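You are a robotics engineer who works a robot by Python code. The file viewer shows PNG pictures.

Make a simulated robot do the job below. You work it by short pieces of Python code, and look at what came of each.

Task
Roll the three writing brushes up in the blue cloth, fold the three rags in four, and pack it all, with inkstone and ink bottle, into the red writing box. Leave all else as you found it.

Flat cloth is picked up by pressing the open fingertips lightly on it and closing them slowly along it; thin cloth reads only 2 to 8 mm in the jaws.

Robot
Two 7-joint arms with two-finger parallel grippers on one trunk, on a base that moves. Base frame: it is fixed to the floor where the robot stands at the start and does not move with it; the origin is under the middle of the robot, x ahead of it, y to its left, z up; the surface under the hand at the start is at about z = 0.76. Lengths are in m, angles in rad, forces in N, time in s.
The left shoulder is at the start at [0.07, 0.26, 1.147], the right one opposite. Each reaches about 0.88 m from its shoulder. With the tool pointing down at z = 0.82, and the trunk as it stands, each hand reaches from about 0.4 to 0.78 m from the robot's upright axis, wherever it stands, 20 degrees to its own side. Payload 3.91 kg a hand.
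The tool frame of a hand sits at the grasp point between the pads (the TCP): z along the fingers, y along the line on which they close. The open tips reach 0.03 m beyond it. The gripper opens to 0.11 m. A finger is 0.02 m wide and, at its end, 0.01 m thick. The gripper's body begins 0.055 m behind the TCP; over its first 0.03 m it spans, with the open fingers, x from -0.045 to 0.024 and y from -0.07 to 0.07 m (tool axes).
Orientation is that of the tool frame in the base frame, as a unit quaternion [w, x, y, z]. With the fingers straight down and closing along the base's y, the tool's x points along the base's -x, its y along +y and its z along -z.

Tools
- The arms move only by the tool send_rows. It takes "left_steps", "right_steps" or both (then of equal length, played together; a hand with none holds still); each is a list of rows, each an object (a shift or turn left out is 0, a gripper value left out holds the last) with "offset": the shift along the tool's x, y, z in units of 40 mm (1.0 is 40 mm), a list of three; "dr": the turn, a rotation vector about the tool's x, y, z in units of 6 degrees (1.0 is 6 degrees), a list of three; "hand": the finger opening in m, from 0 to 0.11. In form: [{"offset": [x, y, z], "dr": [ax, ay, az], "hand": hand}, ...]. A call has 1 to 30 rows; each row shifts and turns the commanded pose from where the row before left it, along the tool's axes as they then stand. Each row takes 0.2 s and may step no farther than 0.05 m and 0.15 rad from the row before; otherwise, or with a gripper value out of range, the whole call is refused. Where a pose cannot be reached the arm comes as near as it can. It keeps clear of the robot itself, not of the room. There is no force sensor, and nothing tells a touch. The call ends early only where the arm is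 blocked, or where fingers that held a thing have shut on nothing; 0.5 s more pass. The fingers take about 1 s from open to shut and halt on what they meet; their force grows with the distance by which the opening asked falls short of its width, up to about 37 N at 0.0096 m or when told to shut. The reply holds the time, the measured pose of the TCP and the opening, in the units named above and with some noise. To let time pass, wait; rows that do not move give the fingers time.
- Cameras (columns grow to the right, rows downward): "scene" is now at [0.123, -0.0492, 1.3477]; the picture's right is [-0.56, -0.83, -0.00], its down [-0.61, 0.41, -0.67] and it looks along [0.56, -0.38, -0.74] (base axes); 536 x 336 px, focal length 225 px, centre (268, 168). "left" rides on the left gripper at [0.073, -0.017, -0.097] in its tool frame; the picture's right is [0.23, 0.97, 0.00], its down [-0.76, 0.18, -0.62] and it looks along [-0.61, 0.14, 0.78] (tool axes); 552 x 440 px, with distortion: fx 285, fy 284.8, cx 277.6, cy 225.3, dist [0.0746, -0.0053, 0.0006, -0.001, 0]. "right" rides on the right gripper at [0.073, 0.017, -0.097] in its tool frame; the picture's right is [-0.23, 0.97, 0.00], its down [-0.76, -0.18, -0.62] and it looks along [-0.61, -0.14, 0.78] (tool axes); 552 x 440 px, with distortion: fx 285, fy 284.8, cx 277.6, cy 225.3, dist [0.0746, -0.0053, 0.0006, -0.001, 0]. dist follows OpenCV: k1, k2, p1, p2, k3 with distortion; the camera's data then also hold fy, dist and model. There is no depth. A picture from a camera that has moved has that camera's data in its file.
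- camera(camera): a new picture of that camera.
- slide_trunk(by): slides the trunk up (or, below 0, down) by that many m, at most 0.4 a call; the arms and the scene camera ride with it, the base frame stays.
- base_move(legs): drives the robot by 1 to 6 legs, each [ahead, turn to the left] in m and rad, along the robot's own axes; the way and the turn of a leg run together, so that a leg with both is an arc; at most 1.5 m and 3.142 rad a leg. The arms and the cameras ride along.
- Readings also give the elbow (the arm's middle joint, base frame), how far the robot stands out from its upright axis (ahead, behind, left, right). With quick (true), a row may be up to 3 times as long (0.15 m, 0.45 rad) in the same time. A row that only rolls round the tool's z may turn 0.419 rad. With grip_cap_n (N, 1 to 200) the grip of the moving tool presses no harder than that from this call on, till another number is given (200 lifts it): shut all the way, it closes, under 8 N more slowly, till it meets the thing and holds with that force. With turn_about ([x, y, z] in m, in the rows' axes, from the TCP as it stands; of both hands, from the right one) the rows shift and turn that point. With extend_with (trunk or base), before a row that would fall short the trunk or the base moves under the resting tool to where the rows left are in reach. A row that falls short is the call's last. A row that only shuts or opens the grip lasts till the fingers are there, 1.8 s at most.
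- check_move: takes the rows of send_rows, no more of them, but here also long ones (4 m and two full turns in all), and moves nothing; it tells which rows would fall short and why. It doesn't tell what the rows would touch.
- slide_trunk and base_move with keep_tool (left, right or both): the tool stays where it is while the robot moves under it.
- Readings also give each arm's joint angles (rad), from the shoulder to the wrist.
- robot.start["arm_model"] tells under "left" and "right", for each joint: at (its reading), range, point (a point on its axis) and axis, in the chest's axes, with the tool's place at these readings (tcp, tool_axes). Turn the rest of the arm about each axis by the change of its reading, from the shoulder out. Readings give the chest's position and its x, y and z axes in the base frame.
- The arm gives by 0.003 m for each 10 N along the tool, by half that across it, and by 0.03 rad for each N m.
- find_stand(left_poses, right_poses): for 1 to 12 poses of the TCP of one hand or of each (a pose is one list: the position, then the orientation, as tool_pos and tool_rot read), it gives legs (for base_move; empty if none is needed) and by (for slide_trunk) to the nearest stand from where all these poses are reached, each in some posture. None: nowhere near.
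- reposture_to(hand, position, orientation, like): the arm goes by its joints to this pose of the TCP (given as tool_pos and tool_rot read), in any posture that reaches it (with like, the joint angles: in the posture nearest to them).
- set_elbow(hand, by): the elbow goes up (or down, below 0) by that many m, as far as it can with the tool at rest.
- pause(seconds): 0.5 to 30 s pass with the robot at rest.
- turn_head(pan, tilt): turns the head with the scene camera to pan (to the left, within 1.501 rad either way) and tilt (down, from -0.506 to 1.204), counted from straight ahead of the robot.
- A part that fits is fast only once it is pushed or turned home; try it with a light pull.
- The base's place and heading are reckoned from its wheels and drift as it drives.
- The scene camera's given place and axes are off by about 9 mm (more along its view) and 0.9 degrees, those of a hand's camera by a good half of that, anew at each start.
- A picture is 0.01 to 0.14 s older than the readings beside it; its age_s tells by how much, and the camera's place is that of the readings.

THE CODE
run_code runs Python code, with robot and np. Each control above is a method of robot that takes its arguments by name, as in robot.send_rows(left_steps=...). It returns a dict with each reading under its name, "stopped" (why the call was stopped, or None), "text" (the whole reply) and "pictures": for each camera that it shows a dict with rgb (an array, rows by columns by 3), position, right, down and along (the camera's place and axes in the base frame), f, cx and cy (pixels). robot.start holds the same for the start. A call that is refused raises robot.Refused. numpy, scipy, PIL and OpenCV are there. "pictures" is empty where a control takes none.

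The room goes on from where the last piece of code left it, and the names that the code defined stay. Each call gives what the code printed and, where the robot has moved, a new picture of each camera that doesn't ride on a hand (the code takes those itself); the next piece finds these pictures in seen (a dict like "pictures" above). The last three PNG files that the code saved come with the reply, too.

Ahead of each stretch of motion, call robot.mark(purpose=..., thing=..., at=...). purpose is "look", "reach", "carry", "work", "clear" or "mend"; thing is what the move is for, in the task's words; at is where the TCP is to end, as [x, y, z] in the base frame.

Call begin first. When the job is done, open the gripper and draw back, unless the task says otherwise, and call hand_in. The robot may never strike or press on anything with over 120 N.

Request:
begin()

```text
The code runs in /workdir/runs/start0.
time_s: 0.0
left_tool_pos: [0.3107, -0.0585, 1.0405]
left_tool_rot: [-0.001, -0.001, 1.0, 0.001]
left_finger_gap: 0.1099
left_joint angles: [2.11, -0.154, -1.489, 2.026, -1.309, 0.471, -2.445]
left_elbow: [0.386, 0.171, 1.339]
right_tool_pos: [0.42, -0.474, 1.026]
right_tool_rot: [0.001, 0.0, 1.0, 0.0]
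right_finger_gap: 0.1099
right_joint angles: [-0.412, 2.255, 0.316, 2.007, -1.115, 0.473, 2.374]
right_elbow: [0.196, -0.547, 1.362]
trunk travel left (down, up): [-0.657, 0.283]
robot x, y, heading: [0.0004, -0.0008, 0.005]
stands out: [0.47, 0.28, 0.32, 0.63]
chest position: [0.0002, -0.0004, 1.1474]
chest axes: [[1.0, 0.0, -0.0001], [0.0, 1.0, 0.0003], [0.0001, -0.0003, 1.0]]
head pan, tilt: [-0.592, 0.833]
at 0 s; pictures: scene
```

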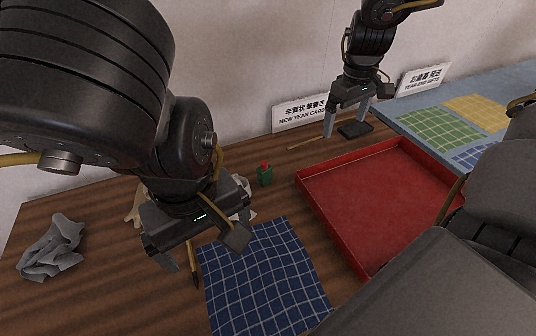

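```python
from PIL import Image
import json
print({k:v for k,v in robot.start.items() if k not in('pictures','text')})
def save(p,name,s=2):
    im=Image.fromarray(p['rgb']); im=im.resize((im.width*s,im.height*s),Image.LANCZOS); im.save(name)
P={}
for c in ['scene','left','right']:
    r=robot.camera(camera=c); p=r['pictures'][c]; P[c]=p; save(p,c+'.png',2 if c!='scene' else 3)
    print({k:v for k,v in p.items() if k!='rgb'})
```

```text
{'stopped': None, 'time_s': 0.0, 'left_tool_pos': [0.3107, -0.0585, 1.0405], 'left_tool_rot': [-0.001, -0.001, 1.0, 0.001], 'left_finger_gap': 0.1099, 'left_joint angles': [2.11, -0.154, -1.489, 2.026, -1.309, 0.471, -2.445], 'left_elbow': [0.386, 0.171, 1.339], 'right_tool_pos': [0.42, -0.474, 1.026], 'right_tool_rot': [0.001, 0.0, 1.0, 0.0], 'right_finger_gap': 0.1099, 'right_joint angles': [-0.412, 2.255, 0.316, 2.007, -1.115, 0.473, 2.374], 'right_elbow': [0.196, -0.547, 1.362], 'trunk travel left (down, up)': [-0.657, 0.283], 'robot x, y, heading': [0.0004, -0.0008, 0.005], 'stands out': [0.47, 0.28, 0.32, 0.63], 'chest position': [0.0002, -0.0004, 1.1474], 'chest axes': [[1.0, 0.0, -0.0001], [0.0, 1.0, 0.0003], [0.0001, -0.0003, 1.0]], 'head pan, tilt': [-0.592, 0.833], 'arm_model': {'left': {'at': [2.10958, -0.15446, -1.48842, 2.02563, -1.30917, 0.47124, -2.44573], 'range': [[-1.15192, 2.96706], [-0.40143, 2.56563], [-2.56563, 2.56563], [0.03491, 2.51327], [-1.46608, 1.46608], [-2.00713, 2.00713], [-3.00197, 3.00197]], 'point': [[0.0698, 0.1881, 0.0], [0.0698, 0.2604, 0.0], [0.1661, 0.243, 0.0576], [0.3854, 0.1718, 0.1917], [0.2839, -0.0356, 0.1524], [0.3108, -0.0581, 0.0832], [0.3107, -0.058, 0.0282]], 'axis': [[0.0, -1.0, 0.0003], [-0.5132, 0.0002, 0.8583], [-0.848, 0.1536, -0.5072], [0.5006, -0.0815, -0.8618], [-0.6855, 0.5706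, -0.4522], [0.6402, 0.7682, -0.001], [0.0022, -0.0006, 1.0]], 'slides': [False, False, False, False, False, False, False], 'tcp': [0.3104, -0.0579, -0.1068], 'tool_axes': [[-1.0, -0.0011, 0.0022], [-0.0011, 1.0, 0.0006], [-0.0022, 0.0006, -1.0]]}, 'right': {'at': [-0.41207, 2.25497, 0.31521, 2.008, -1.11527, 0.47351, 2.37278], 'range': [[-1.15192, 2.96706], [-0.40143, 2.56563], [-2.56563, 2.56563], [0.03491, 2.51327], [-1.46608, 1.46608], [-2.00713, 2.00713], [-3.00197, 3.00197]], 'point': [[0.0698, -0.1875, 0.0001], [0.0698, -0.2599, 0.0001], [0.0986, -0.3478, 0.0659], [0.1956, -0.547, 0.2144], [0.3939, -0.4488, 0.1379], [0.4194, -0.4734, 0.069], [0.4195, -0.4735, 0.014]], 'axis': [[0.0, -1.0, 0.0003], [-0.9164, 0.0001, 0.4003], [0.253, -0.7748, 0.5794], [0.0108, 0.6011, 0.7991], [0.6388, -0.619, 0.457], [0.6956, 0.7184, 0.0007], [0.0013, -0.0003, -1.0]], 'slides': [False, False, False, False, False, False, False], 'tcp': [0.4197, -0.4735, -0.121], 'tool_axes': [[-1.0, 0.0005, -0.0013], [0.0005, 1.0, -0.0003], [0.0013, -0.0003, -1.0]]}}}
{'position': array([ 0.123 , -0.0492,  1.3477]), 'right': array([-5.574e-01, -8.302e-01, -1.000e-04]), 'down': array([-0.614 ,  0.4123, -0.6731]), 'along': array([ 0.5589, -0.3751, -0.7396]), 'f': 224.6, 'cx': 268.0, 'cy': 168.0, 'age_s': 0.116}
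{'position': array([ 0.2383, -0.0759,  1.1371]), 'right': array([-0.2306,  0.9731,  0.0017]), 'down': array([0.7618, 0.1794, 0.6225]), 'along': array([ 0.6054,  0.1447, -0.7826]), 'f': 285.0, 'cx': 277.6, 'cy': 225.3, 'fy': 284.8, 'dist': array([ 0.0746, -0.0053,  0.0006, -0.001 ,  0.    ]), 'model': 'radial', 'age_s': 0.11}
{'position': array([ 0.3474, -0.458 ,  1.1224]), 'right': array([2.255e-01, 9.742e-01, 8.000e-04]), 'down': array([ 0.7604, -0.1765,  0.6249]), 'along': array([ 0.609 , -0.1404, -0.7807]), 'f': 285.0, 'cx': 277.6, 'cy': 225.3, 'fy': 284.8, 'dist': array([ 0.0746, -0.0053,  0.0006, -0.001 ,  0.    ]), 'model': 'radial', 'age_s': 0.106}
at 0 s; pictures: scene.png, left.png, right.png
```

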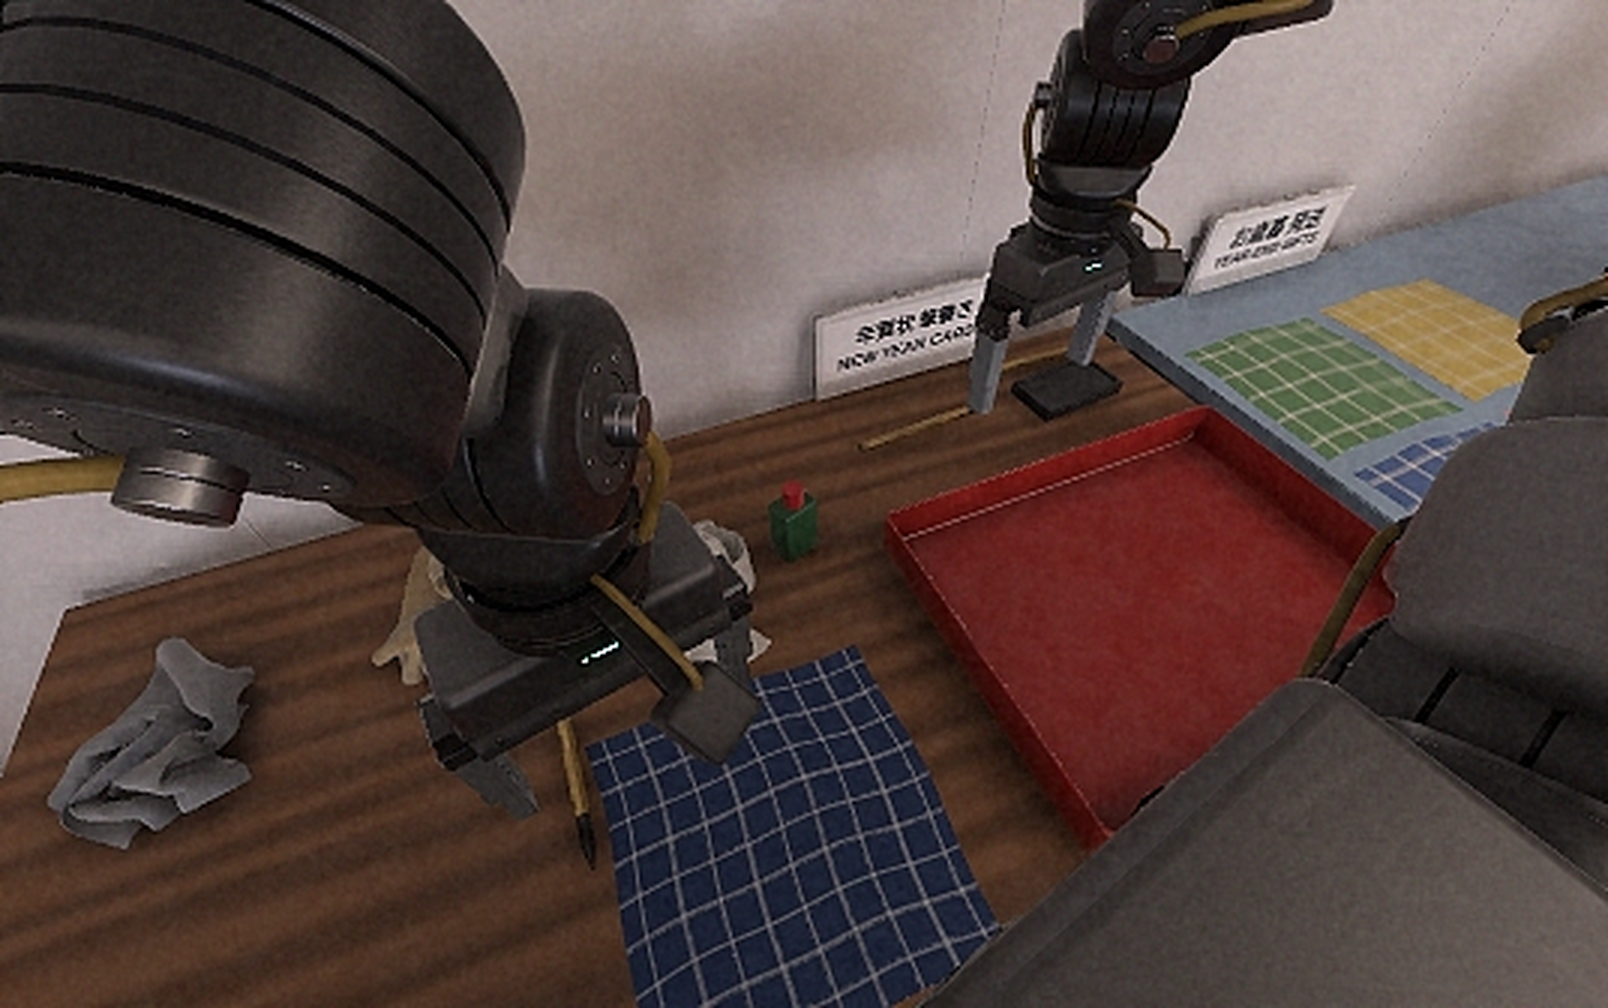

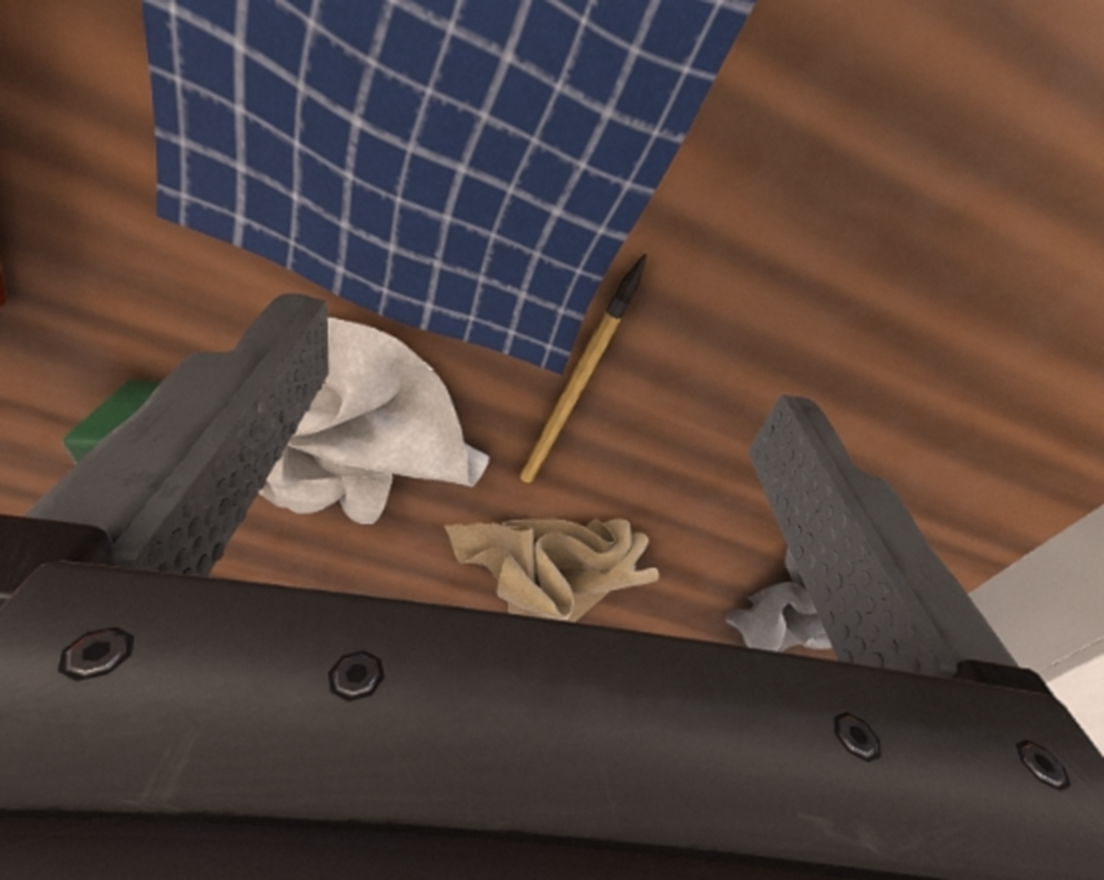

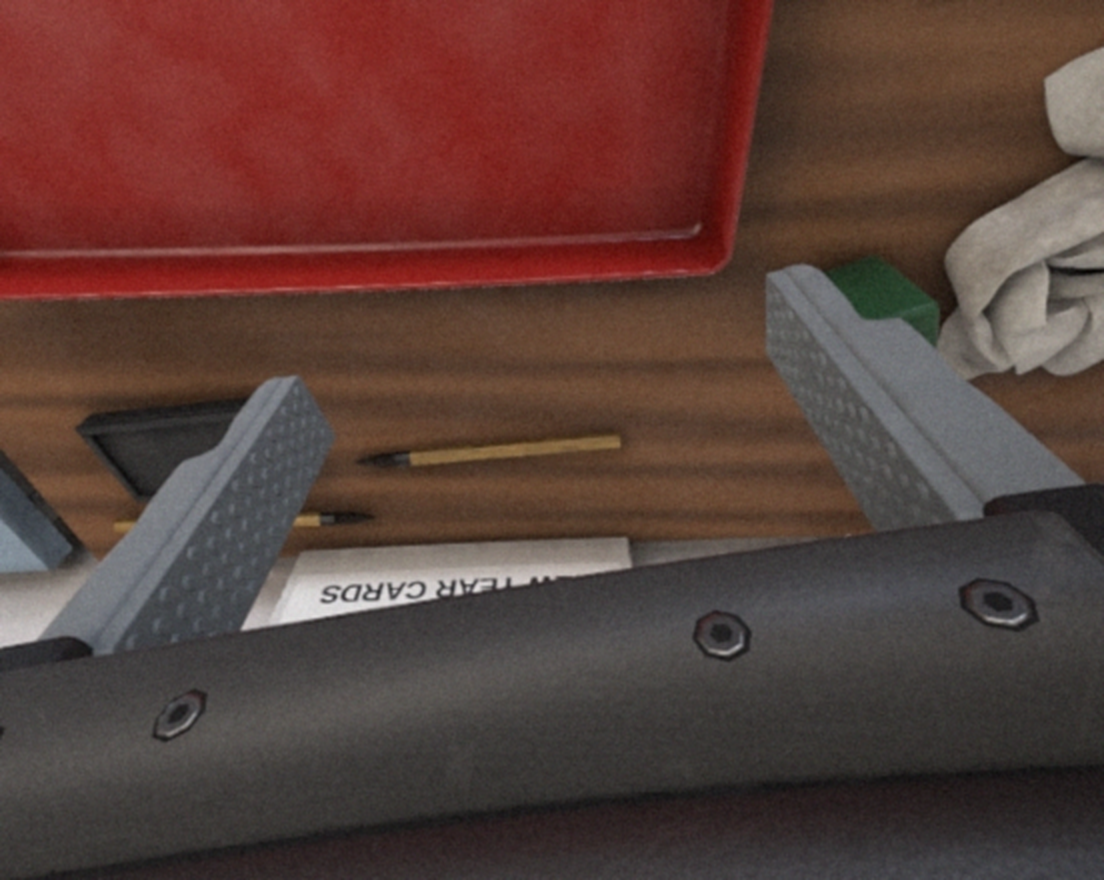

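```python
import cv2
from PIL import ImageDraw
from scipy.spatial.transform import Rotation as Rot
def proj(p,X):
    X=np.asarray(X,float); d=X-np.asarray(p['position'])
    z=d@p['along']; x=d@p['right']/z; y=d@p['down']/z
    if 'dist' in p and p['dist'] is not None:
        k1,k2,p1,p2,k3=p['dist']; r2=x*x+y*y; c=1+k1*r2+k2*r2*r2+k3*r2**3
        bad=r2>3
        x,y=x*c+2*p1*x*y+p2*(r2+2*x*x), y*c+p1*(r2+2*y*y)+2*p2*x*y
        x=np.where(bad,1e3,x)
    u=p['f']*x+p['cx']; v=p.get('fy',p['f'])*y+p['cy']
    u=np.where(z>0.01,u,-1e4)
    return np.stack([u,v],-1)
def ray(p,u,v):
    if 'dist' in p and p['dist'] is not None:
        K=np.array([[p['f'],0,p['cx']],[0,p.get('fy',p['f']),p['cy']],[0,0,1]])
        x,y=cv2.undistortPoints(np.array([[[u,v]]],float),K,np.array(p['dist']))[0,0]
    else: x=(u-p['cx'])/p['f']; y=(v-p['cy'])/p['f']
    d=x*p['right']+y*p['down']+p['along']; return d/np.linalg.norm(d)
def hit(p,u,v,z=0.76,s=1):
    d=ray(p,(u+0.5)/s-0.5,(v+0.5)/s-0.5); o=np.asarray(p['position']); return o+d*(z-o[2])/d[2]
def tri(obs):
    A=np.zeros((3,3));b=np.zeros(3)
    for p,u,v,s in obs:
        d=ray(p,(u+0.5)/s-0.5,(v+0.5)/s-0.5); M=np.eye(3)-np.outer(d,d); A+=M; b+=M@p['position']
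    X=np.linalg.solve(A,b)
    return X,[np.round(np.linalg.norm(np.cross(X-p['position'],ray(p,(u+0.5)/s-0.5,(v+0.5)/s-0.5))),4) for p,u,v,s in obs]
def ortho(p,name,x0=0.15,x1=0.85,y0=-0.9,y1=0.55,z=0.76,res=0.001,grid=0.05,pts=None):
    xs=np.arange(x1,x0,-res); ys=np.arange(y1,y0,-res)
    X,Y=np.meshgrid(xs,ys,indexing='ij')
    uv=proj(p,np.stack([X,Y,np.full_like(X,z)],-1)).astype(np.float32)
    im=cv2.remap(p['rgb'],uv[...,0],uv[...,1],cv2.INTER_CUBIC)
    if name is None: return im
    I=Image.fromarray(im); D=ImageDraw.Draw(I,'RGBA')
    for x in np.arange(np.ceil(x0/grid)*grid,x1,grid):
        r=(x1-x)/res; D.line([(0,r),(I.width,r)],fill=(255,255,0,60)); D.text((2,r),'%.2f'%x,fill=(255,255,0,255))
    for y in np.arange(np.ceil(y0/grid)*grid,y1,grid):
        c=(y1-y)/res; D.line([(c,0),(c,I.height)],fill=(255,255,0,60)); D.text((c+2,2),'%.2f'%y,fill=(255,255,0,255))
    if pts is not None:
        for q in pts:
            r=(x1-q[0])/res;c=(y1-q[1])/res; D.ellipse([c-3,r-3,c+3,r+3],outline=(0,255,0,255))
    I.save(name); return im
for c in P: ortho(P[c],'o_'+c+'.png')
```

```text
at 0 s; pictures: o_scene.png, o_left.png, o_right.png
```

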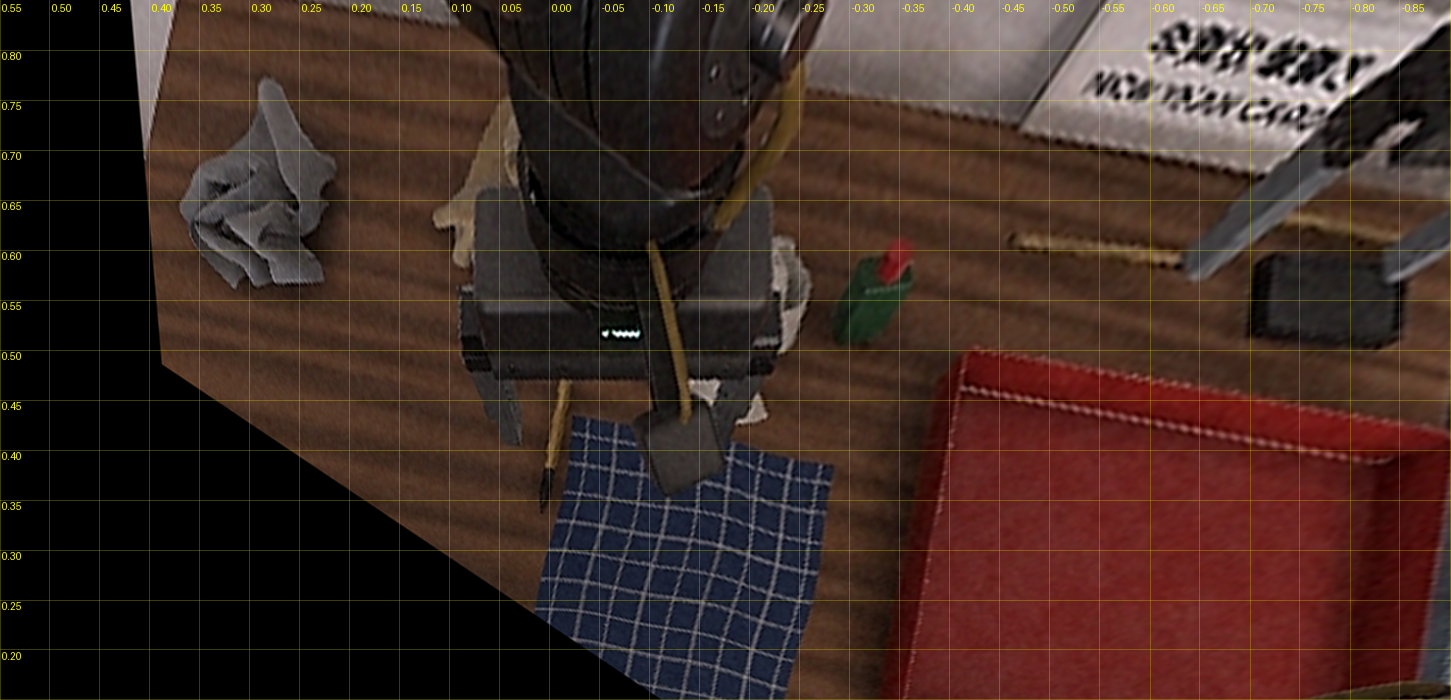

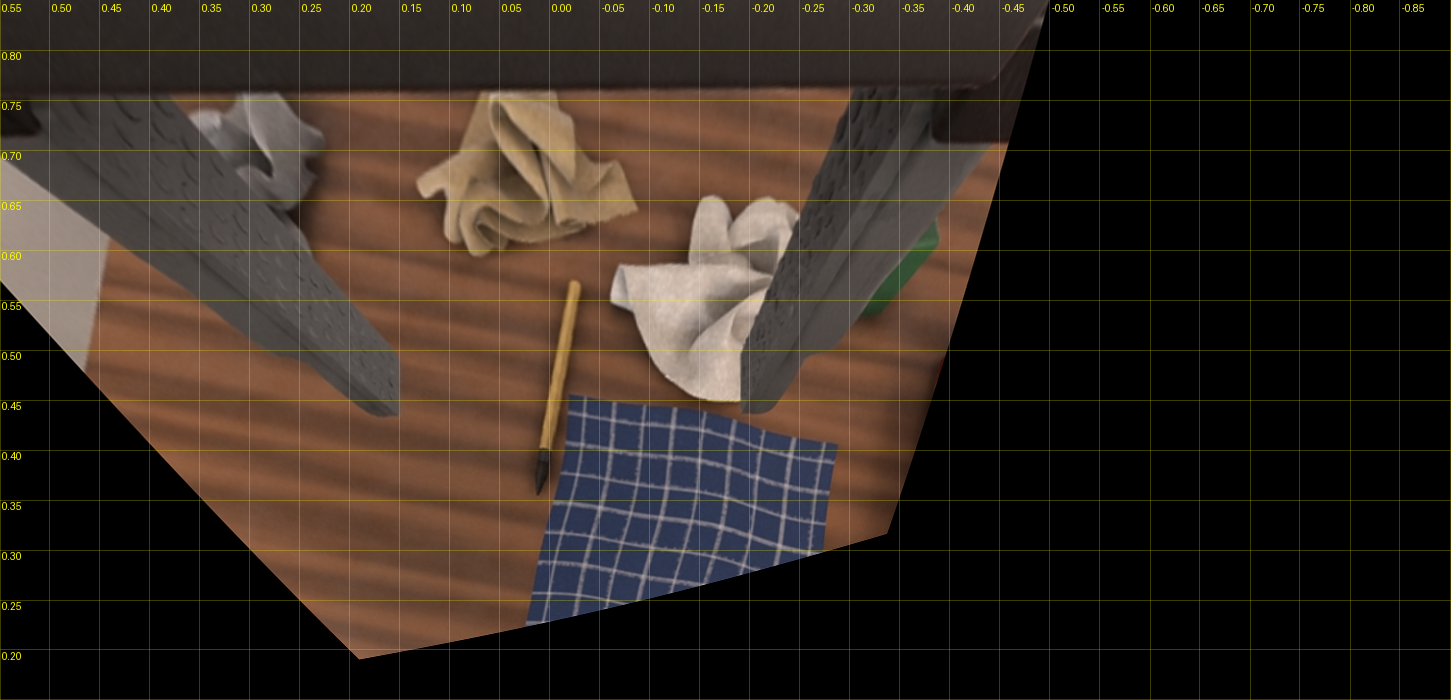

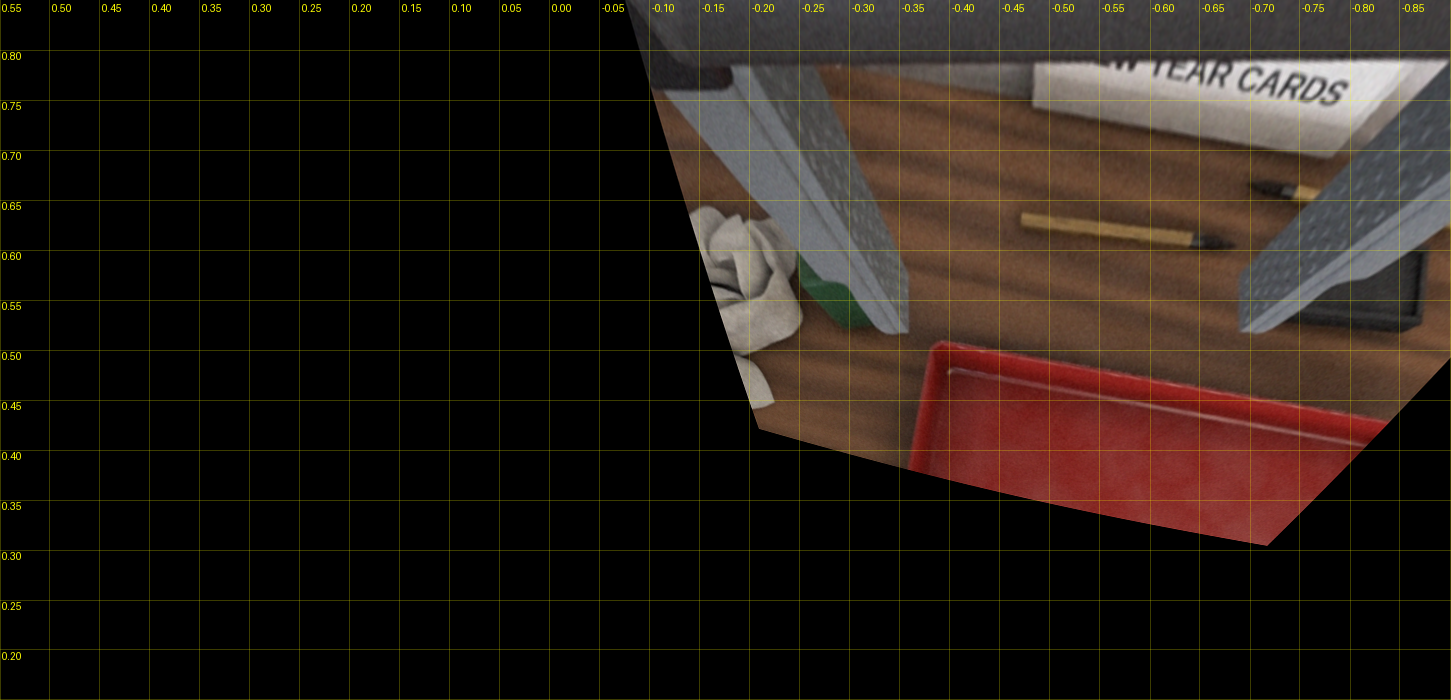

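```python
robot.mark(purpose="look",thing="table with rags and blue cloth",at=[0.31,-0.058,1.04])
r=robot.turn_head(pan=0.35,tilt=1.1)
print(r['text'])
p=robot.camera(camera='scene')['pictures']['scene']; P['s2']=p
save(p,'scene.png',3); ortho(p,'o.png',x0=0,x1=0.95,y0=-0.6,y1=0.8)
```

```text
time_s: 1.6
left_tool_pos: [0.3107, -0.0585, 1.0404]
left_tool_rot: [-0.001, -0.001, 1.0, 0.001]
left_finger_gap: 0.1099
left_joint angles: [2.11, -0.154, -1.489, 2.026, -1.309, 0.471, -2.445]
left_elbow: [0.386, 0.171, 1.339]
right_tool_pos: [0.42, -0.474, 1.026]
right_tool_rot: [0.001, 0.0, 1.0, 0.0]
right_finger_gap: 0.1099
right_joint angles: [-0.412, 2.255, 0.316, 2.007, -1.115, 0.473, 2.374]
right_elbow: [0.196, -0.547, 1.362]
trunk travel left (down, up): [-0.657, 0.283]
robot x, y, heading: [0.0004, -0.0008, 0.005]
stands out: [0.47, 0.28, 0.32, 0.63]
chest position: [0.0002, -0.0004, 1.1474]
chest axes: [[1.0, 0.0, -0.0001], [0.0, 1.0, 0.0003], [0.0001, -0.0003, 1.0]]
head pan, tilt: [0.349, 1.098]
at 2 s; pictures: scene, scene.png, o.png
```

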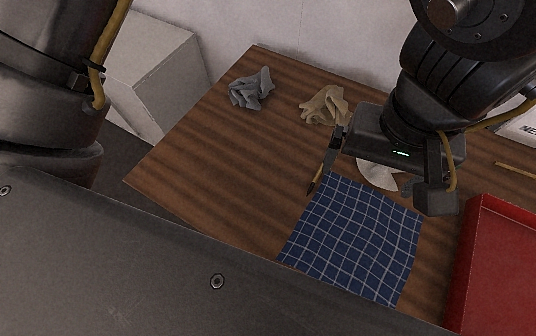

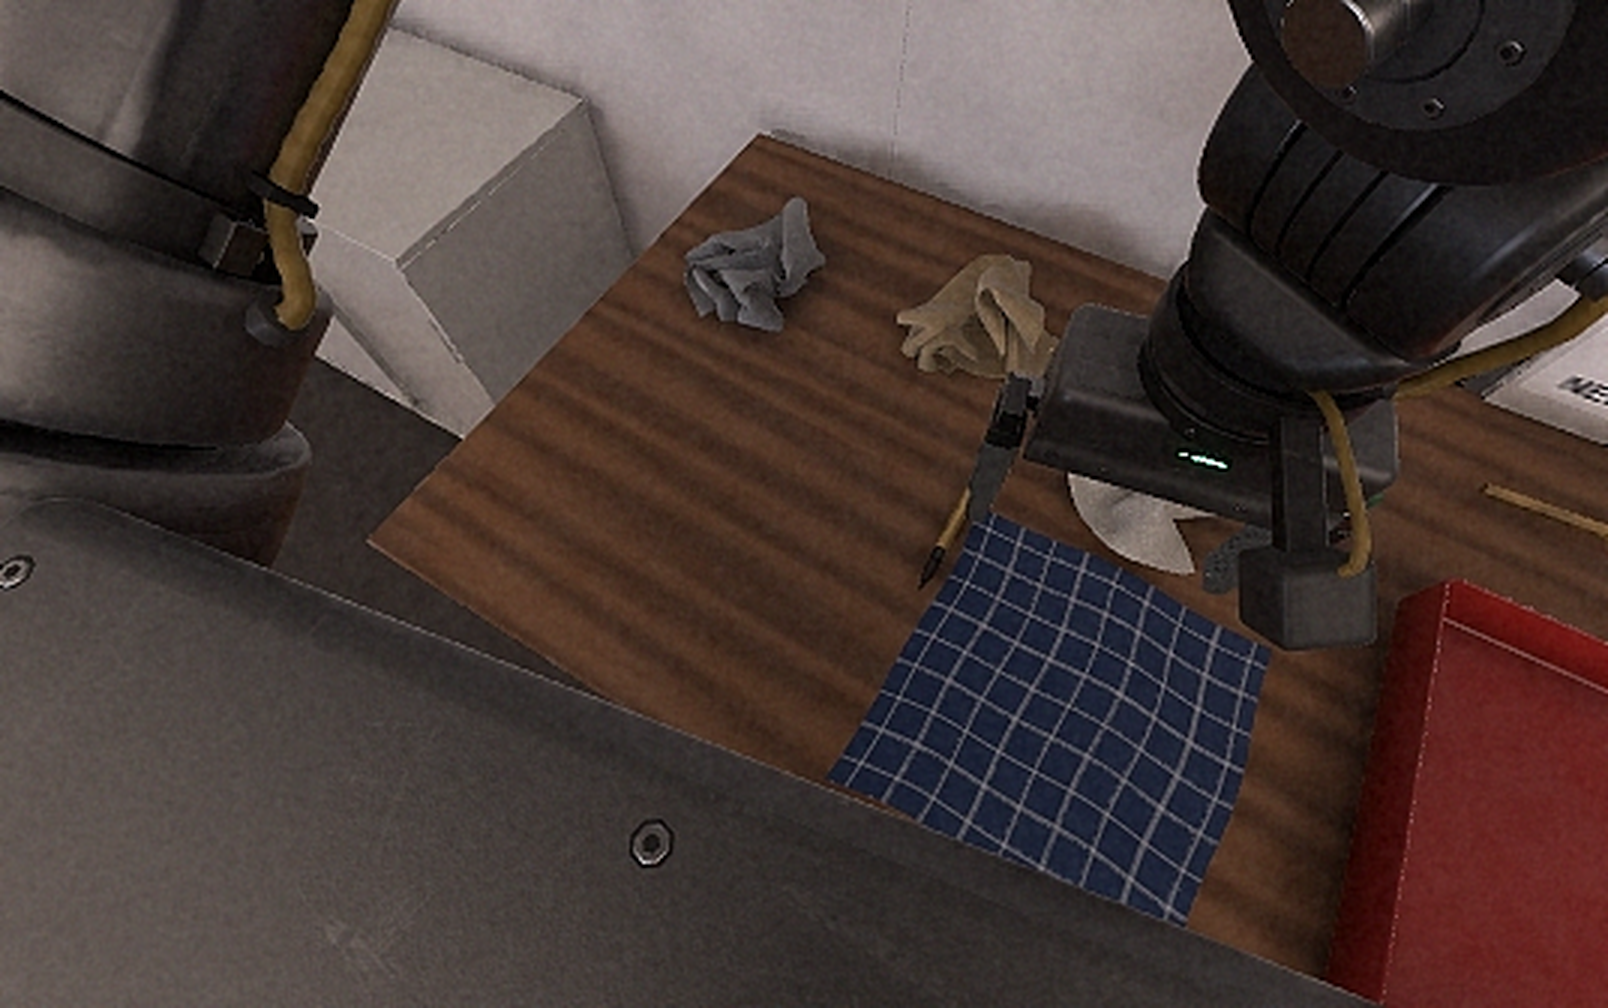

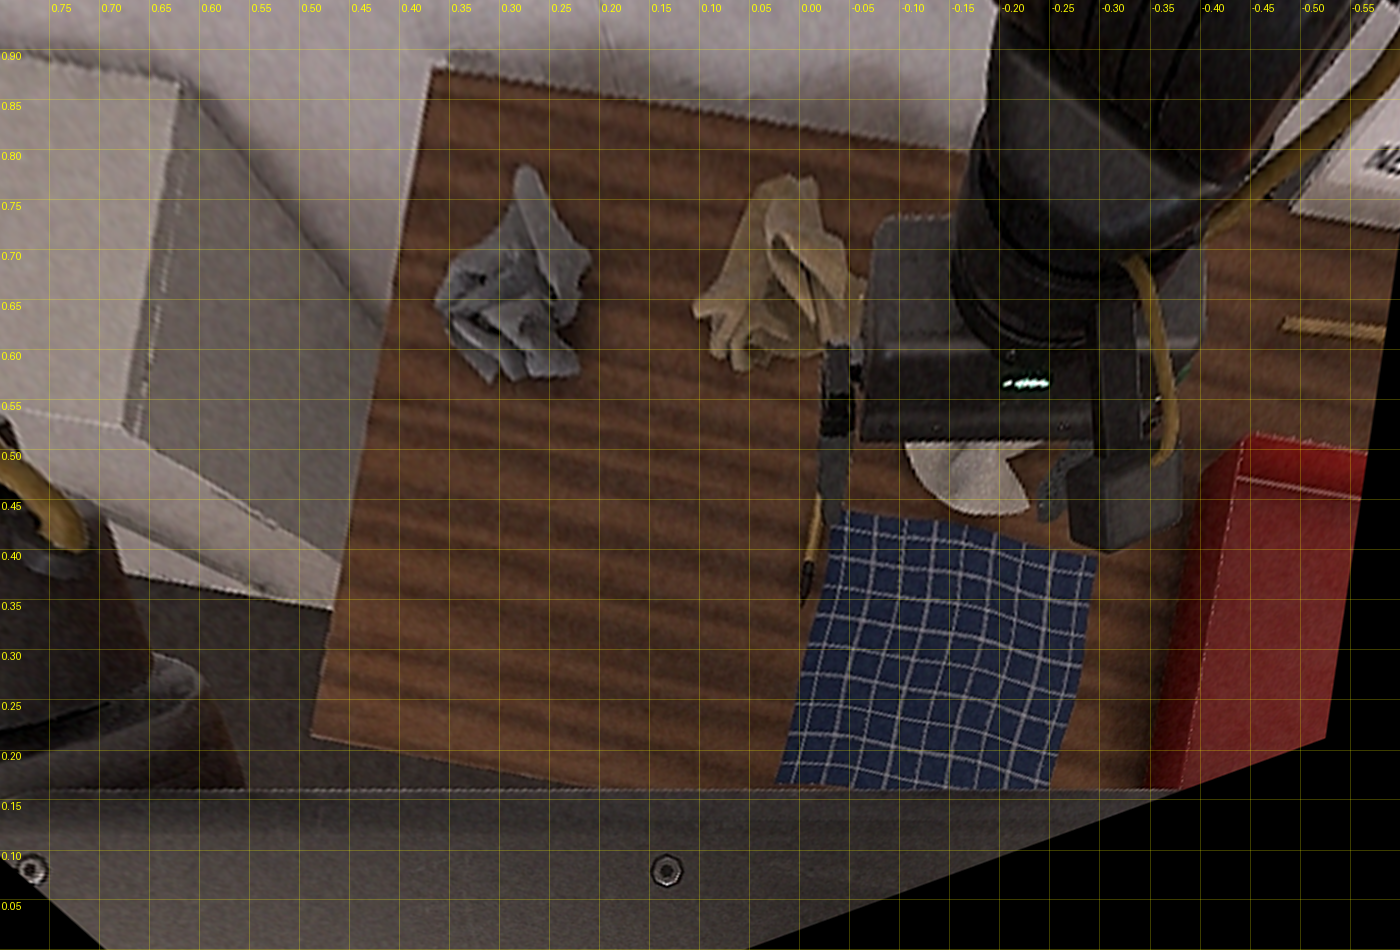

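```python
from scipy.optimize import least_squares
AM=robot.start['arm_model']
def q2R(q): return Rot.from_quat([q[1],q[2],q[3],q[0]]).as_matrix()
def R2q(R):
    q=Rot.from_matrix(R).as_quat(); return [float(q[3]),float(q[0]),float(q[1]),float(q[2])]
def Rz(a): return Rot.from_rotvec([0,0,a]).as_matrix()
def Rv(v): return Rot.from_rotvec(v).as_matrix()
def rod(a,t):
    K=np.array([[0,-a[2],a[1]],[a[2],0,-a[0]],[-a[1],a[0],0]]); return np.eye(3)+np.sin(t)*K+(1-np.cos(t))*K@K
MD={h:dict(at=np.array(AM[h]['at']),rng=np.array(AM[h]['range']),pt=np.array(AM[h]['point']),ax=np.array(AM[h]['axis'])/np.linalg.norm(AM[h]['axis'],axis=1)[:,None],tcp=np.array(AM[h]['tcp']),R=Rot.from_matrix(np.array(AM[h]['tool_axes']).T).as_matrix()) for h in('left','right')}
def fk(h,q,full=False):
    m=MD[h]; R=np.eye(3); t=np.zeros(3); pts=[];axs=[]
    for i in range(7):
        pts.append(R@m['pt'][i]+t); axs.append(R@m['ax'][i])
        Ri=rod(m['ax'][i],q[i]-m['at'][i]); t=t+R@(m['pt'][i]-Ri@m['pt'][i]); R=R@Ri
    if full: return R@m['tcp']+t,R@m['R'],np.array(pts),np.array(axs)
    return R@m['tcp']+t,R@m['R']
def ik(h,p,R,q0,iters=60,w=0.02):
    m=MD[h]; q=np.array(q0,float); lo=m['rng'][:,0]+0.03; hi=m['rng'][:,1]-0.03; mid=(lo+hi)/2
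    for k in range(iters):
        pp,RR,pts,axs=fk(h,q,True)
        e=np.r_[p-pp,0.3*Rot.from_matrix(R@RR.T).as_rotvec()]
        J=np.vstack([np.cross(axs,pp-pts).T,0.3*axs.T])
        act=np.ones(7,bool)
        for _ in range(3):
            Ja=J*act; Jp=Ja.T@np.linalg.inv(Ja@Ja.T+1e-4*np.eye(6))
            s=(q-mid)/((hi-lo)/2)
            dq=Jp@e+((np.eye(7)-Jp@Ja)@(-w*5*s**5*act) if k<iters-10 else 0)
            n=np.abs(dq).max()
            if n>0.25: dq*=0.25/n
            v=((q+dq<lo)|(q+dq>hi))&act&((q<=lo+1e-6)|(q>=hi-1e-6))
            if not v.any(): break
            act&=~v
        q=np.clip(q+dq,lo,hi)
    pp,RR=fk(h,q); return q,np.linalg.norm(p-pp),np.linalg.norm(Rot.from_matrix(R@RR.T).as_rotvec())
TH=np.radians(-10.2); RT=Rz(TH)   # table frame -> base
def T2B(u,v,z): return RT@np.array([u,v,z])
def B2T(p): return RT.T@np.asarray(p)
R0=np.diag([-1.,1,-1])
def toolR(yaw=0,fwd=0,side=0):
    # table frame; yaw about z (deg); fwd: fingers point toward +u; side: fingers point toward +v
    return Rv([np.radians(side),0,0])@Rv([0,-np.radians(fwd),0])@Rz(np.radians(yaw))@R0
def reach(h,stand,p,R,q0=None,tries=6):
    u,v,hd,zc=stand; Rb=Rz(np.radians(hd)); pc=Rb.T@(np.array(p)-[u,v,zc]); Rc=Rb.T@R
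    best=None; rs=np.random.RandomState(0)
    for k in range(tries):
        qq=(q0 if q0 is not None else MD[h]['at']) if k==0 else MD[h]['rng'][:,0]+rs.rand(7)*(MD[h]['rng'][:,1]-MD[h]['rng'][:,0])
        q,e1,e2=ik(h,pc,Rc,qq)
        if best is None or e1+0.3*e2<best[1]+0.3*best[2]-1e-4: best=(q,e1,e2)
        if best[1]<1e-3 and best[2]<5e-3: break
    return np.round(best[0],2),round(best[1],3),round(best[2],3)
print(toolR(0,20,0)[:,2],toolR(0,0,20)[:,2])
for st in [(0,0,10,1.147),(0,-0.3,10,1.147),(-0.03,-0.35,25,1.147),(-0.03,-0.45,0,1.1)]:
    for yaw in(90,-90):
        print(st,yaw,'C',reach('right',st,[0.77,-0.67,0.79],toolR(yaw,12,-20)),'B',reach('right',st,[0.71,-0.45,0.79],toolR(yaw,0,-10)))
for yaw in (90,-90):
  for f in (-45,0,45):
    print(yaw,f,reach('right',(-0.22,-0.076,0,1.147),[0.27,-0.14,0.80],toolR(yaw,f)),reach('left',(-0.22,-0.076,0,1.147),[0.27,-0.01,0.80],toolR(-yaw,f)))
```

```text
[ 0.34202014  0.         -0.93969262] [ 0.          0.34202014 -0.93969262]
(0, 0, 10, 1.147) 90 C (array([ 1.06,  0.7 ,  0.07,  0.31, -0.02, -1.12, -2.02]), np.float64(0.051), np.float64(0.044)) B (array([1.51, 0.3 , 2.13, 0.57, 1.07, 0.53, 2.28]), np.float64(0.0), np.float64(0.0))
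(0, 0, 10, 1.147) -90 C (array([ 1.35,  0.64, -2.54,  0.14, -0.64,  0.63, -2.86]), np.float64(0.057), np.float64(0.107)) B (array([ 0.93,  0.48,  0.26,  0.71, -0.89, -1.7 ,  2.1 ]), np.float64(0.0), np.float64(0.0))
(0, -0.3, 10, 1.147) 90 C (array([1.43, 0.03, 1.77, 0.61, 0.98, 0.27, 2.55]), np.float64(0.0), np.float64(0.0)) B (array([ 1.57, -0.23,  2.19,  0.76,  1.02,  0.59,  2.64]), np.float64(0.0), np.float64(0.0))
(0, -0.3, 10, 1.147) -90 C (array([ 1.5 ,  0.37, -2.27,  0.52, -1.07,  0.17, -2.68]), np.float64(0.0), np.float64(0.0)) B (array([ 1.23, -0.17,  0.15,  0.22,  1.38, -1.2 ,  0.5 ]), np.float64(0.0), np.float64(0.0))
(-0.03, -0.35, 25, 1.147) 90 C (array([ 1.25,  0.16,  1.27,  0.79,  1.23, -0.23,  2.76]), np.float64(0.0), np.float64(0.0)) B (array([ 1.57, -0.11,  2.06,  0.97,  1.07,  0.42,  2.63]), np.float64(0.0), np.float64(0.0))
(-0.03, -0.35, 25, 1.147) -90 C (array([ 0.7 ,  0.55,  0.18,  1.05, -0.62, -1.65,  2.11]), np.float64(0.0), np.float64(0.0)) B (array([ 1.57,  0.43, -2.13,  0.86, -1.27,  0.25, -2.23]), np.float64(0.0), np.float64(0.0))
(-0.03, -0.45, 0, 1.1) 90 C (array([ 1.51, -0.2 ,  2.54,  0.31,  0.31,  1.02,  2.09]), np.float64(0.024), np.float64(0.047)) B (array([ 1.56, -0.32,  2.54,  0.34,  0.78,  1.05,  2.73]), np.float64(0.105), np.float64(0.164))
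(-0.03, -0.45, 0, 1.1) -90 C (array([ 1.58, -0.12, -2.54,  0.45, -1.04,  0.49, -2.35]), np.float64(0.054), np.float64(0.103)) B (array([ 1.34, -0.37, -0.26,  0.08,  0.  , -1.49,  2.  ]), np.float64(0.055), np.float64(0.03))
90 -45 (array([ 1.31, -0.09, -2.54,  0.53,  1.44,  1.98, -2.89]), np.float64(0.008), np.float64(0.072)) (array([ 1.31, -0.08, -2.54,  0.53,  1.44,  1.98, -2.89]), np.float64(0.008), np.float64(0.073))
90 0 (array([ 1.61,  0.13, -1.95,  1.66, -1.2 ,  0.01,  1.53]), np.float64(0.0), np.float64(0.0)) (array([ 1.61,  0.13, -1.95,  1.67, -1.2 ,  0.01,  1.53]), np.float64(0.0), np.float64(0.0))
90 45 (array([ 0.09, -0.37, -0.6 ,  2.  ,  1.44, -0.93, -2.7 ]), np.float64(0.011), np.float64(0.042)) (array([ 0.09, -0.37, -0.6 ,  2.  ,  1.44, -0.94, -2.7 ]), np.float64(0.011), np.float64(0.042))
-90 -45 (array([ 1.61, -0.22, -2.54,  0.94, -1.08,  1.3 , -2.05]), np.float64(0.014), np.float64(0.032)) (array([ 1.61, -0.22, -2.54,  0.93, -1.11,  1.3 , -2.08]), np.float64(0.014), np.float64(0.03))
-90 0 (array([ 1.64,  0.11, -1.99,  1.67, -1.15,  0.03, -1.59]), np.float64(0.0), np.float64(0.0)) (array([ 1.64,  0.12, -2.  ,  1.67, -1.15,  0.03, -1.59]), np.float64(0.0), np.float64(0.0))
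-90 45 (array([ 1.66, -0.2 , -2.33,  2.03, -1.39, -0.86, -0.73]), np.float64(0.0), np.float64(0.0)) (array([ 1.66, -0.19, -2.33,  2.03, -1.39, -0.86, -0.73]), np.float64(0.0), np.float64(0.0))
at 2 s; pictures: none, as the robot has not moved
```

```python
from scipy.spatial.transform import Slerp
from scipy.interpolate import CubicSpline, PchipInterpolator
ST={'r':r}; CMD={}; HAND={'left':0.11,'right':0.11}; LOG=[]
def meas(h,r=None):
    r=r or ST['r']; return RT.T@np.array(r[h+'_tool_pos']),RT.T@q2R(r[h+'_tool_rot'])
def resync():
    for h in('left','right'): CMD[h]=meas(h)
resync()
def ang(Ra,Rb): return np.linalg.norm(Rot.from_matrix(Ra.T@Rb).as_rotvec())
def dense(h,keys,start=None,blend=0.03):
    # keys: (p,R or None,hand or None) in table frame ; returns fine path with rounded corners
    p0,Rs=start if start is not None else CMD[h]
    Ps=[np.array(p0)];Rl=[Rs];H=[HAND[h]]
    for k in keys:
        Ps.append(np.array(k[0],float) if k[0] is not None else Ps[-1]); Rl.append(k[1] if len(k)>1 and k[1] is not None else Rl[-1]); H.append(k[2] if len(k)>2 and k[2] is not None else H[-1])
    out=[]
    for i in range(len(Ps)-1):
        L=max(np.linalg.norm(Ps[i+1]-Ps[i]),ang(Rl[i],Rl[i+1])*0.31,abs(H[i+1]-H[i])*0.5,0.002); n=int(np.ceil(L/0.002))
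        rv=Rot.from_matrix(Rl[i].T@Rl[i+1]).as_rotvec()
        for t in np.arange(n)/n: out.append(np.r_[Ps[i]+t*(Ps[i+1]-Ps[i]),Rot.from_matrix(Rl[i]@Rv(rv*t)).as_quat(),H[i]+t*(H[i+1]-H[i])])
    out.append(np.r_[Ps[-1],Rot.from_matrix(Rl[-1]).as_quat(),H[-1]]); A=np.array(out)
    for i in range(1,len(A)):
        if A[i,3:7]@A[i-1,3:7]<0: A[i,3:7]*=-1
    w=int(blend/0.002)
    if w>0:
        B=A.copy()
        for i in range(len(A)):
            k=min(w,i,len(A)-1-i); B[i]=A[i-k:i+k+1].mean(0)
        A=B
    return A
def sample(A,n,ease=True):
    t=np.arange(1,n+1)/n
    if ease and n>=4:
        w=np.ones(n); w[0]=0.6; w[-1]=0.5; t=np.cumsum(w)/w.sum()
    out=[]
    for s in t*(len(A)-1):
        i=min(int(s),len(A)-2); a=A[i]+(s-i)*(A[i+1]-A[i]); out.append((a[:3],Rot.from_quat(a[3:7]).as_matrix(),float(a[7])))
    return out
def nrows(A,step): 
    n=(len(A)-1)*0.002/step
    return max(1,int(np.ceil(n+(0.9 if n>3 else 0))))
def torows(start,poses):
    p,R=start; rows=[]
    for q,S,g in poses:
        rows.append({'offset':[float(x) for x in R.T@(q-p)/0.04],'dr':[float(x) for x in Rot.from_matrix(R.T@S).as_rotvec()/np.radians(6)],'hand':float(np.clip(g,0,0.11))}); p,R=q,S
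    return rows
def tpose(h):
    p,R=meas(h); return np.round(p,4)
def status():
    r=ST['r']
    for h in('left','right'):
        p,R=meas(h); print(h,np.round(p,4),'err',np.round((p-CMD[h][0])*1000,1),'ang',round(ang(R,CMD[h][1]),3),'gap',r[h+'_finger_gap'],'q',r[h+'_joint angles'],'elb',np.round(B2T(r[h+'_elbow']),2))
    print('t',r['time_s'],'stopped',r['stopped'])
def play(PS,check=False,quiet=False,**kw):
    n=len(next(iter(PS.values())))
    if check:
        rr=robot.check_move(**{h+'_steps':torows(CMD[h],PS[h][:30]) for h in PS}); print(n,'rows:',rr['text']); return rr
    nc=int(np.ceil(n/30)); b=np.linspace(0,n,nc+1).round().astype(int)
    for i0,i1 in zip(b[:-1],b[1:]):
        rr=robot.send_rows(**{h+'_steps':torows(CMD[h],PS[h][i0:i1]) for h in PS},**kw); ST['r']=rr
        for h in PS: CMD[h]=PS[h][i1-1][:2]; HAND[h]=PS[h][i1-1][2]
        if rr['stopped']:
            print('STOPPED',rr['text']); status(); resync(); raise RuntimeError('stopped')
    if not quiet: status()
    return rr
def mkpath(L=None,R=None,step=0.042,blend=0.03,n=None):
    A={h:dense(h,k,blend=blend) for h,k in(('left',L),('right',R)) if k is not None}
    n=n or max(nrows(a,step) for a in A.values())
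    return {h:sample(a,n) for h,a in A.items()}
def go(L=None,R=None,step=0.042,blend=0.03,check=False,n=None,quiet=False,**kw):
    return play(mkpath(L,R,step,blend,n),check,quiet,**kw)
def mark(purpose,thing,p): robot.mark(purpose=purpose,thing=thing,at=[round(float(x),3) for x in T2B(*p)])
PICS=[]
def cam(c,s=2,name=None):
    rr=robot.camera(camera=c); p=dict(rr['pictures'][c]); p['cam']=c; p['t']=ST['r']['time_s']
    for k in('position','right','down','along'): p[k]=RT.T@np.array(p[k])
    p['id']=len(PICS); PICS.append(p)
    if s: save(p,name or c+'.png',s)
    return p
for k,c in(('scene','scene'),('left','left'),('right','right'),('s2','scene')):
    p=dict(P[k]); p['cam']=c; p['t']=0
    for kk in('position','right','down','along'): p[kk]=RT.T@np.array(p[kk])
    p['id']=len(PICS); PICS.append(p)
print('A',hit(PICS[1],527,480,0.765,2),hit(PICS[1],645,256,0.765,2))
print('B',hit(PICS[2],620,442,0.765,2),hit(PICS[2],360,461,0.765,2))
print('C',hit(PICS[2],115,526,0.765,2),hit(PICS[2],372,518,0.765,2))
print('cloth',hit(PICS[1],563,373,0.76,2),hit(PICS[1],157,215,0.76,2))
print('tri',tri([(PICS[1],645,256,2),(PICS[0],592,868,3),(PICS[3],920,590,3)]), tri([(PICS[2],620,442,2),(PICS[0],862,447,3)]))
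go(L=[([0.485,0.072,0.90],toolR(0),0.045)],R=[([0.70,-0.44,0.90],toolR(90,0,-15),0.045)],check=True)
```

```text
A [0.55844038 0.07612741 0.765     ] [0.34704426 0.07473065 0.765     ]
B [ 0.7021009  -0.35177348  0.765     ] [ 0.7110693  -0.56121976  0.765     ]
C [ 0.77180535 -0.78379033  0.765     ] [ 0.77579878 -0.56770324  0.765     ]
cloth [0.45079494 0.06253388 0.76      ] [ 0.44992347 -0.21092202  0.76      ]
tri (array([0.32767151, 0.06213965, 0.79433088]), [np.float64(0.0116), np.float64(0.0076), np.float64(0.006)]) (array([ 0.69944698, -0.35287012,  0.75432299]), [np.float64(0.0088), np.float64(0.0088)])
12 rows: right hand would fall short: row 11, 12 (row 11: joint 1, 2 at its end (1 is at the shoulder); short by 0.01 m and 0.052 rad; another posture of the arm reaches the last pose; with extend_with the robot looks for a place from which the rows are in reach)
at 2 s; pictures: scene
```

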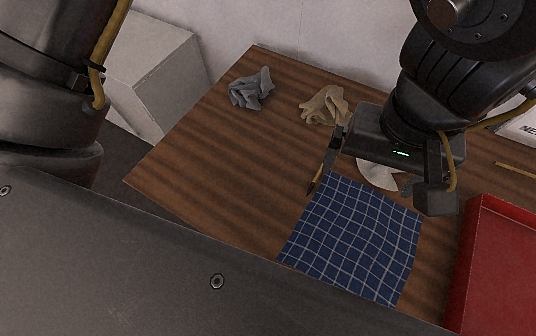

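```python
def stand_now():
    r=ST['r']; c=B2T(r['chest position']); ax=B2T(np.array(r['chest axes'][0])); return (c[0],c[1],np.degrees(np.arctan2(ax[1],ax[0])),c[2])
def qnow(h): return np.array(ST['r'][h+'_joint angles'])
def fkT(h,q,stand=None):
    u,v,hd,zc=stand or stand_now(); Rb=Rz(np.radians(hd)); p,R,pts,axs=fk(h,q,True)
    return Rb@p+[u,v,zc],Rb@R,pts@Rb.T+[u,v,zc]
print(stand_now())
qe=np.array([1.6,0.3,-2.0,1.2,-1.1,0.2,1.5])
for yaw,q7 in((90,1.5),(-90,-1.5)):
  qe[6]=q7
  for tgt,Rr in (([0.62,-0.42,0.97],toolR(yaw,0,-15)),([0.70,-0.44,0.90],toolR(yaw,0,-15)),([0.705,-0.44,0.79],toolR(yaw,0,-15)),([0.705,-0.44,0.79],toolR(yaw,0,-25)),([0.37,-0.10,0.79],toolR(yaw,0,0)),([0.25,-0.10,0.79],toolR(yaw,0,0))):
    print(yaw,tgt,reach('right',stand_now(),tgt,Rr,qe,1))
  for st in [(0,0,30,1.147),(0,0,30,1.08),(0,0,40,1.08)]:
    print(yaw,st,reach('right',st,[0.772,-0.64,0.79],toolR(yaw,12,-35),qe,1))
qe[6]=1.5
q1=reach('right',stand_now(),[0.62,-0.42,0.97],toolR(90,0,-15),qe,1)[0]
for t in np.linspace(0,1,9):
    p,R,pts=fkT('right',qnow('right')*(1-t)+q1*t); print(np.round(p,3),np.round(pts[3],2))
```

```text
(np.float64(0.0002676730177216817), np.float64(-0.00035826129512378014), np.float64(10.2), np.float64(1.1473999999999998))
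90 [0.62, -0.42, 0.97] (array([ 2.12,  0.79, -2.35,  1.44, -1.44,  0.22,  0.69]), np.float64(0.0), np.float64(0.0))
90 [0.7, -0.44, 0.9] (array([ 1.76,  0.62, -2.18,  0.78, -1.41,  0.21,  0.32]), np.float64(0.0), np.float64(0.0))
90 [0.705, -0.44, 0.79] (array([ 1.48,  0.54, -2.04,  0.5 , -1.29,  0.15,  0.21]), np.float64(0.0), np.float64(0.0))
90 [0.705, -0.44, 0.79] (array([ 1.46,  0.49, -2.  ,  0.5 , -1.34, -0.05,  0.25]), np.float64(0.0), np.float64(0.0))
90 [0.37, -0.1, 0.79] (array([ 1.62,  0.33, -2.08,  2.32, -1.17, -0.29,  2.1 ]), np.float64(0.0), np.float64(0.0))
90 [0.25, -0.1, 0.79] (array([ 1.8 , -0.25, -2.54,  2.48, -0.63, -0.51,  2.51]), np.float64(0.026), np.float64(0.045))
90 (0, 0, 30, 1.147) (array([ 1.2 ,  1.02, -2.44,  0.23, -0.72,  0.36,  0.25]), np.float64(0.0), np.float64(0.0))
90 (0, 0, 30, 1.08) (array([ 1.39,  1.19, -1.75,  0.35, -1.01, -0.22, -0.33]), np.float64(0.0), np.float64(0.0))
90 (0, 0, 40, 1.08) (array([ 1.25,  1.48, -1.73,  0.52, -0.97, -0.16, -0.24]), np.float64(0.0), np.float64(0.0))
-90 [0.62, -0.42, 0.97] (array([ 2.13,  0.78, -2.37,  1.45, -1.42,  0.24, -2.44]), np.float64(0.0), np.float64(0.0))
-90 [0.7, -0.44, 0.9] (array([ 1.82,  0.6 , -2.38,  0.86, -1.3 ,  0.34, -2.72]), np.float64(0.0), np.float64(0.0))
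-90 [0.705, -0.44, 0.79] (array([ 1.56,  0.54, -2.34,  0.67, -1.14,  0.34, -2.72]), np.float64(0.0), np.float64(0.0))
-90 [0.705, -0.44, 0.79] (array([ 1.53,  0.48, -2.32,  0.63, -1.23,  0.18, -2.71]), np.float64(0.0), np.float64(0.0))
-90 [0.37, -0.1, 0.79] (array([ 1.62,  0.33, -2.07,  2.32, -1.17, -0.29, -1.05]), np.float64(0.0), np.float64(0.0))
-90 [0.25, -0.1, 0.79] (array([ 1.8 , -0.25, -2.54,  2.48, -0.63, -0.51, -0.63]), np.float64(0.026), np.float64(0.045))
-90 (0, 0, 30, 1.147) (array([ 1.25,  1.04, -2.49,  0.3 , -0.7 ,  0.34, -2.85]), np.float64(0.0), np.float64(0.0))
-90 (0, 0, 30, 1.08) (array([ 1.6 ,  1.14, -2.54,  0.53, -0.86,  0.13, -2.97]), np.float64(0.007), np.float64(0.028))
-90 (0, 0, 40, 1.08) (array([-1.06,  1.88, -0.47,  0.82, -0.4 ,  0.33, -2.48]), np.float64(0.0), np.float64(0.0))
[ 0.498 -0.392  1.027] [ 0.29 -0.5   1.36]
[ 0.472 -0.483  1.015] [ 0.22 -0.56  1.33]
[ 0.445 -0.523  0.963] [ 0.18 -0.6   1.26]
[ 0.439 -0.512  0.897] [ 0.19 -0.61  1.19]
[ 0.455 -0.466  0.843] [ 0.23 -0.61  1.13]
[ 0.485 -0.414  0.819] [ 0.29 -0.58  1.11]
[ 0.525 -0.381  0.827] [ 0.35 -0.54  1.13]
[ 0.573 -0.384  0.873] [ 0.4  -0.5   1.19]
[ 0.619 -0.424  0.97 ] [ 0.41 -0.45  1.28]
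at 2 s; pictures: none, as the robot has not moved
```

```python
def repost(h,p,R,like):
    rr=robot.reposture_to(hand=h,position=[float(x) for x in RT@np.array(p)],orientation=R2q(RT@R),like=[float(x) for x in like])
    ST['r']=rr; CMD[h]=(np.array(p,float),R); status(); return rr
mark("reach","writing brushes",[0.70,-0.44,0.88])
tp=[0.59,-0.42,0.99]; tR=toolR(90,0,-15)
q1=reach('right',stand_now(),tp,tR,qe,1); print(q1)
rr=repost('right',tp,tR,q1[0]); print(rr['text'])
pr=cam('right')
go(L=[([0.485,0.074,0.88],toolR(0),0.04)],R=[([0.70,-0.44,0.88],toolR(90,0,-20),0.04)],check=True)
```

```text
(array([ 2.24,  0.82, -2.42,  1.6 , -1.44,  0.25,  0.78]), np.float64(0.0), np.float64(0.0))
left [ 0.3163 -0.0028  1.0403] err [ 0.2 -0.3 -0.1] ang 0.002 gap 0.1099 q [2.11, -0.155, -1.489, 2.025, -1.309, 0.471, -2.447] elb [0.35 0.24 1.34]
right [ 0.5902 -0.4207  0.9895] err [ 0.2 -0.7 -0.5] ang 0.005 gap 0.1099 q [2.229, 0.834, -2.382, 1.6, -1.459, 0.229, 0.771] elb [ 0.39 -0.47  1.29]
t 7.3 stopped None
time_s: 7.3
left_tool_pos: [0.3108, -0.0588, 1.0403]
left_tool_rot: [-0.002, -0.001, 1.0, 0.001]
left_finger_gap: 0.1099
left_joint angles: [2.11, -0.155, -1.489, 2.025, -1.309, 0.471, -2.447]
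left_elbow: [0.385, 0.171, 1.339]
right_tool_pos: [0.5064, -0.5186, 0.9895]
right_tool_rot: [-0.098, -0.636, 0.761, -0.085]
right_finger_gap: 0.1099
right_joint angles: [2.229, 0.834, -2.382, 1.6, -1.459, 0.229, 0.771]
right_elbow: [0.297, -0.526, 1.294]
trunk travel left (down, up): [-0.657, 0.283]
robot x, y, heading: [0.0004, -0.0008, 0.005]
stands out: [0.58, 0.28, 0.32, 0.61]
chest position: [0.0001, -0.0005, 1.1472]
chest axes: [[1.0, 0.0, -0.0001], [0.0, 1.0, 0.0004], [0.0001, -0.0004, 1.0]]
head pan, tilt: [0.349, 1.098]
7 rows: every row is in reach
at 7 s; pictures: scene, right.png
```

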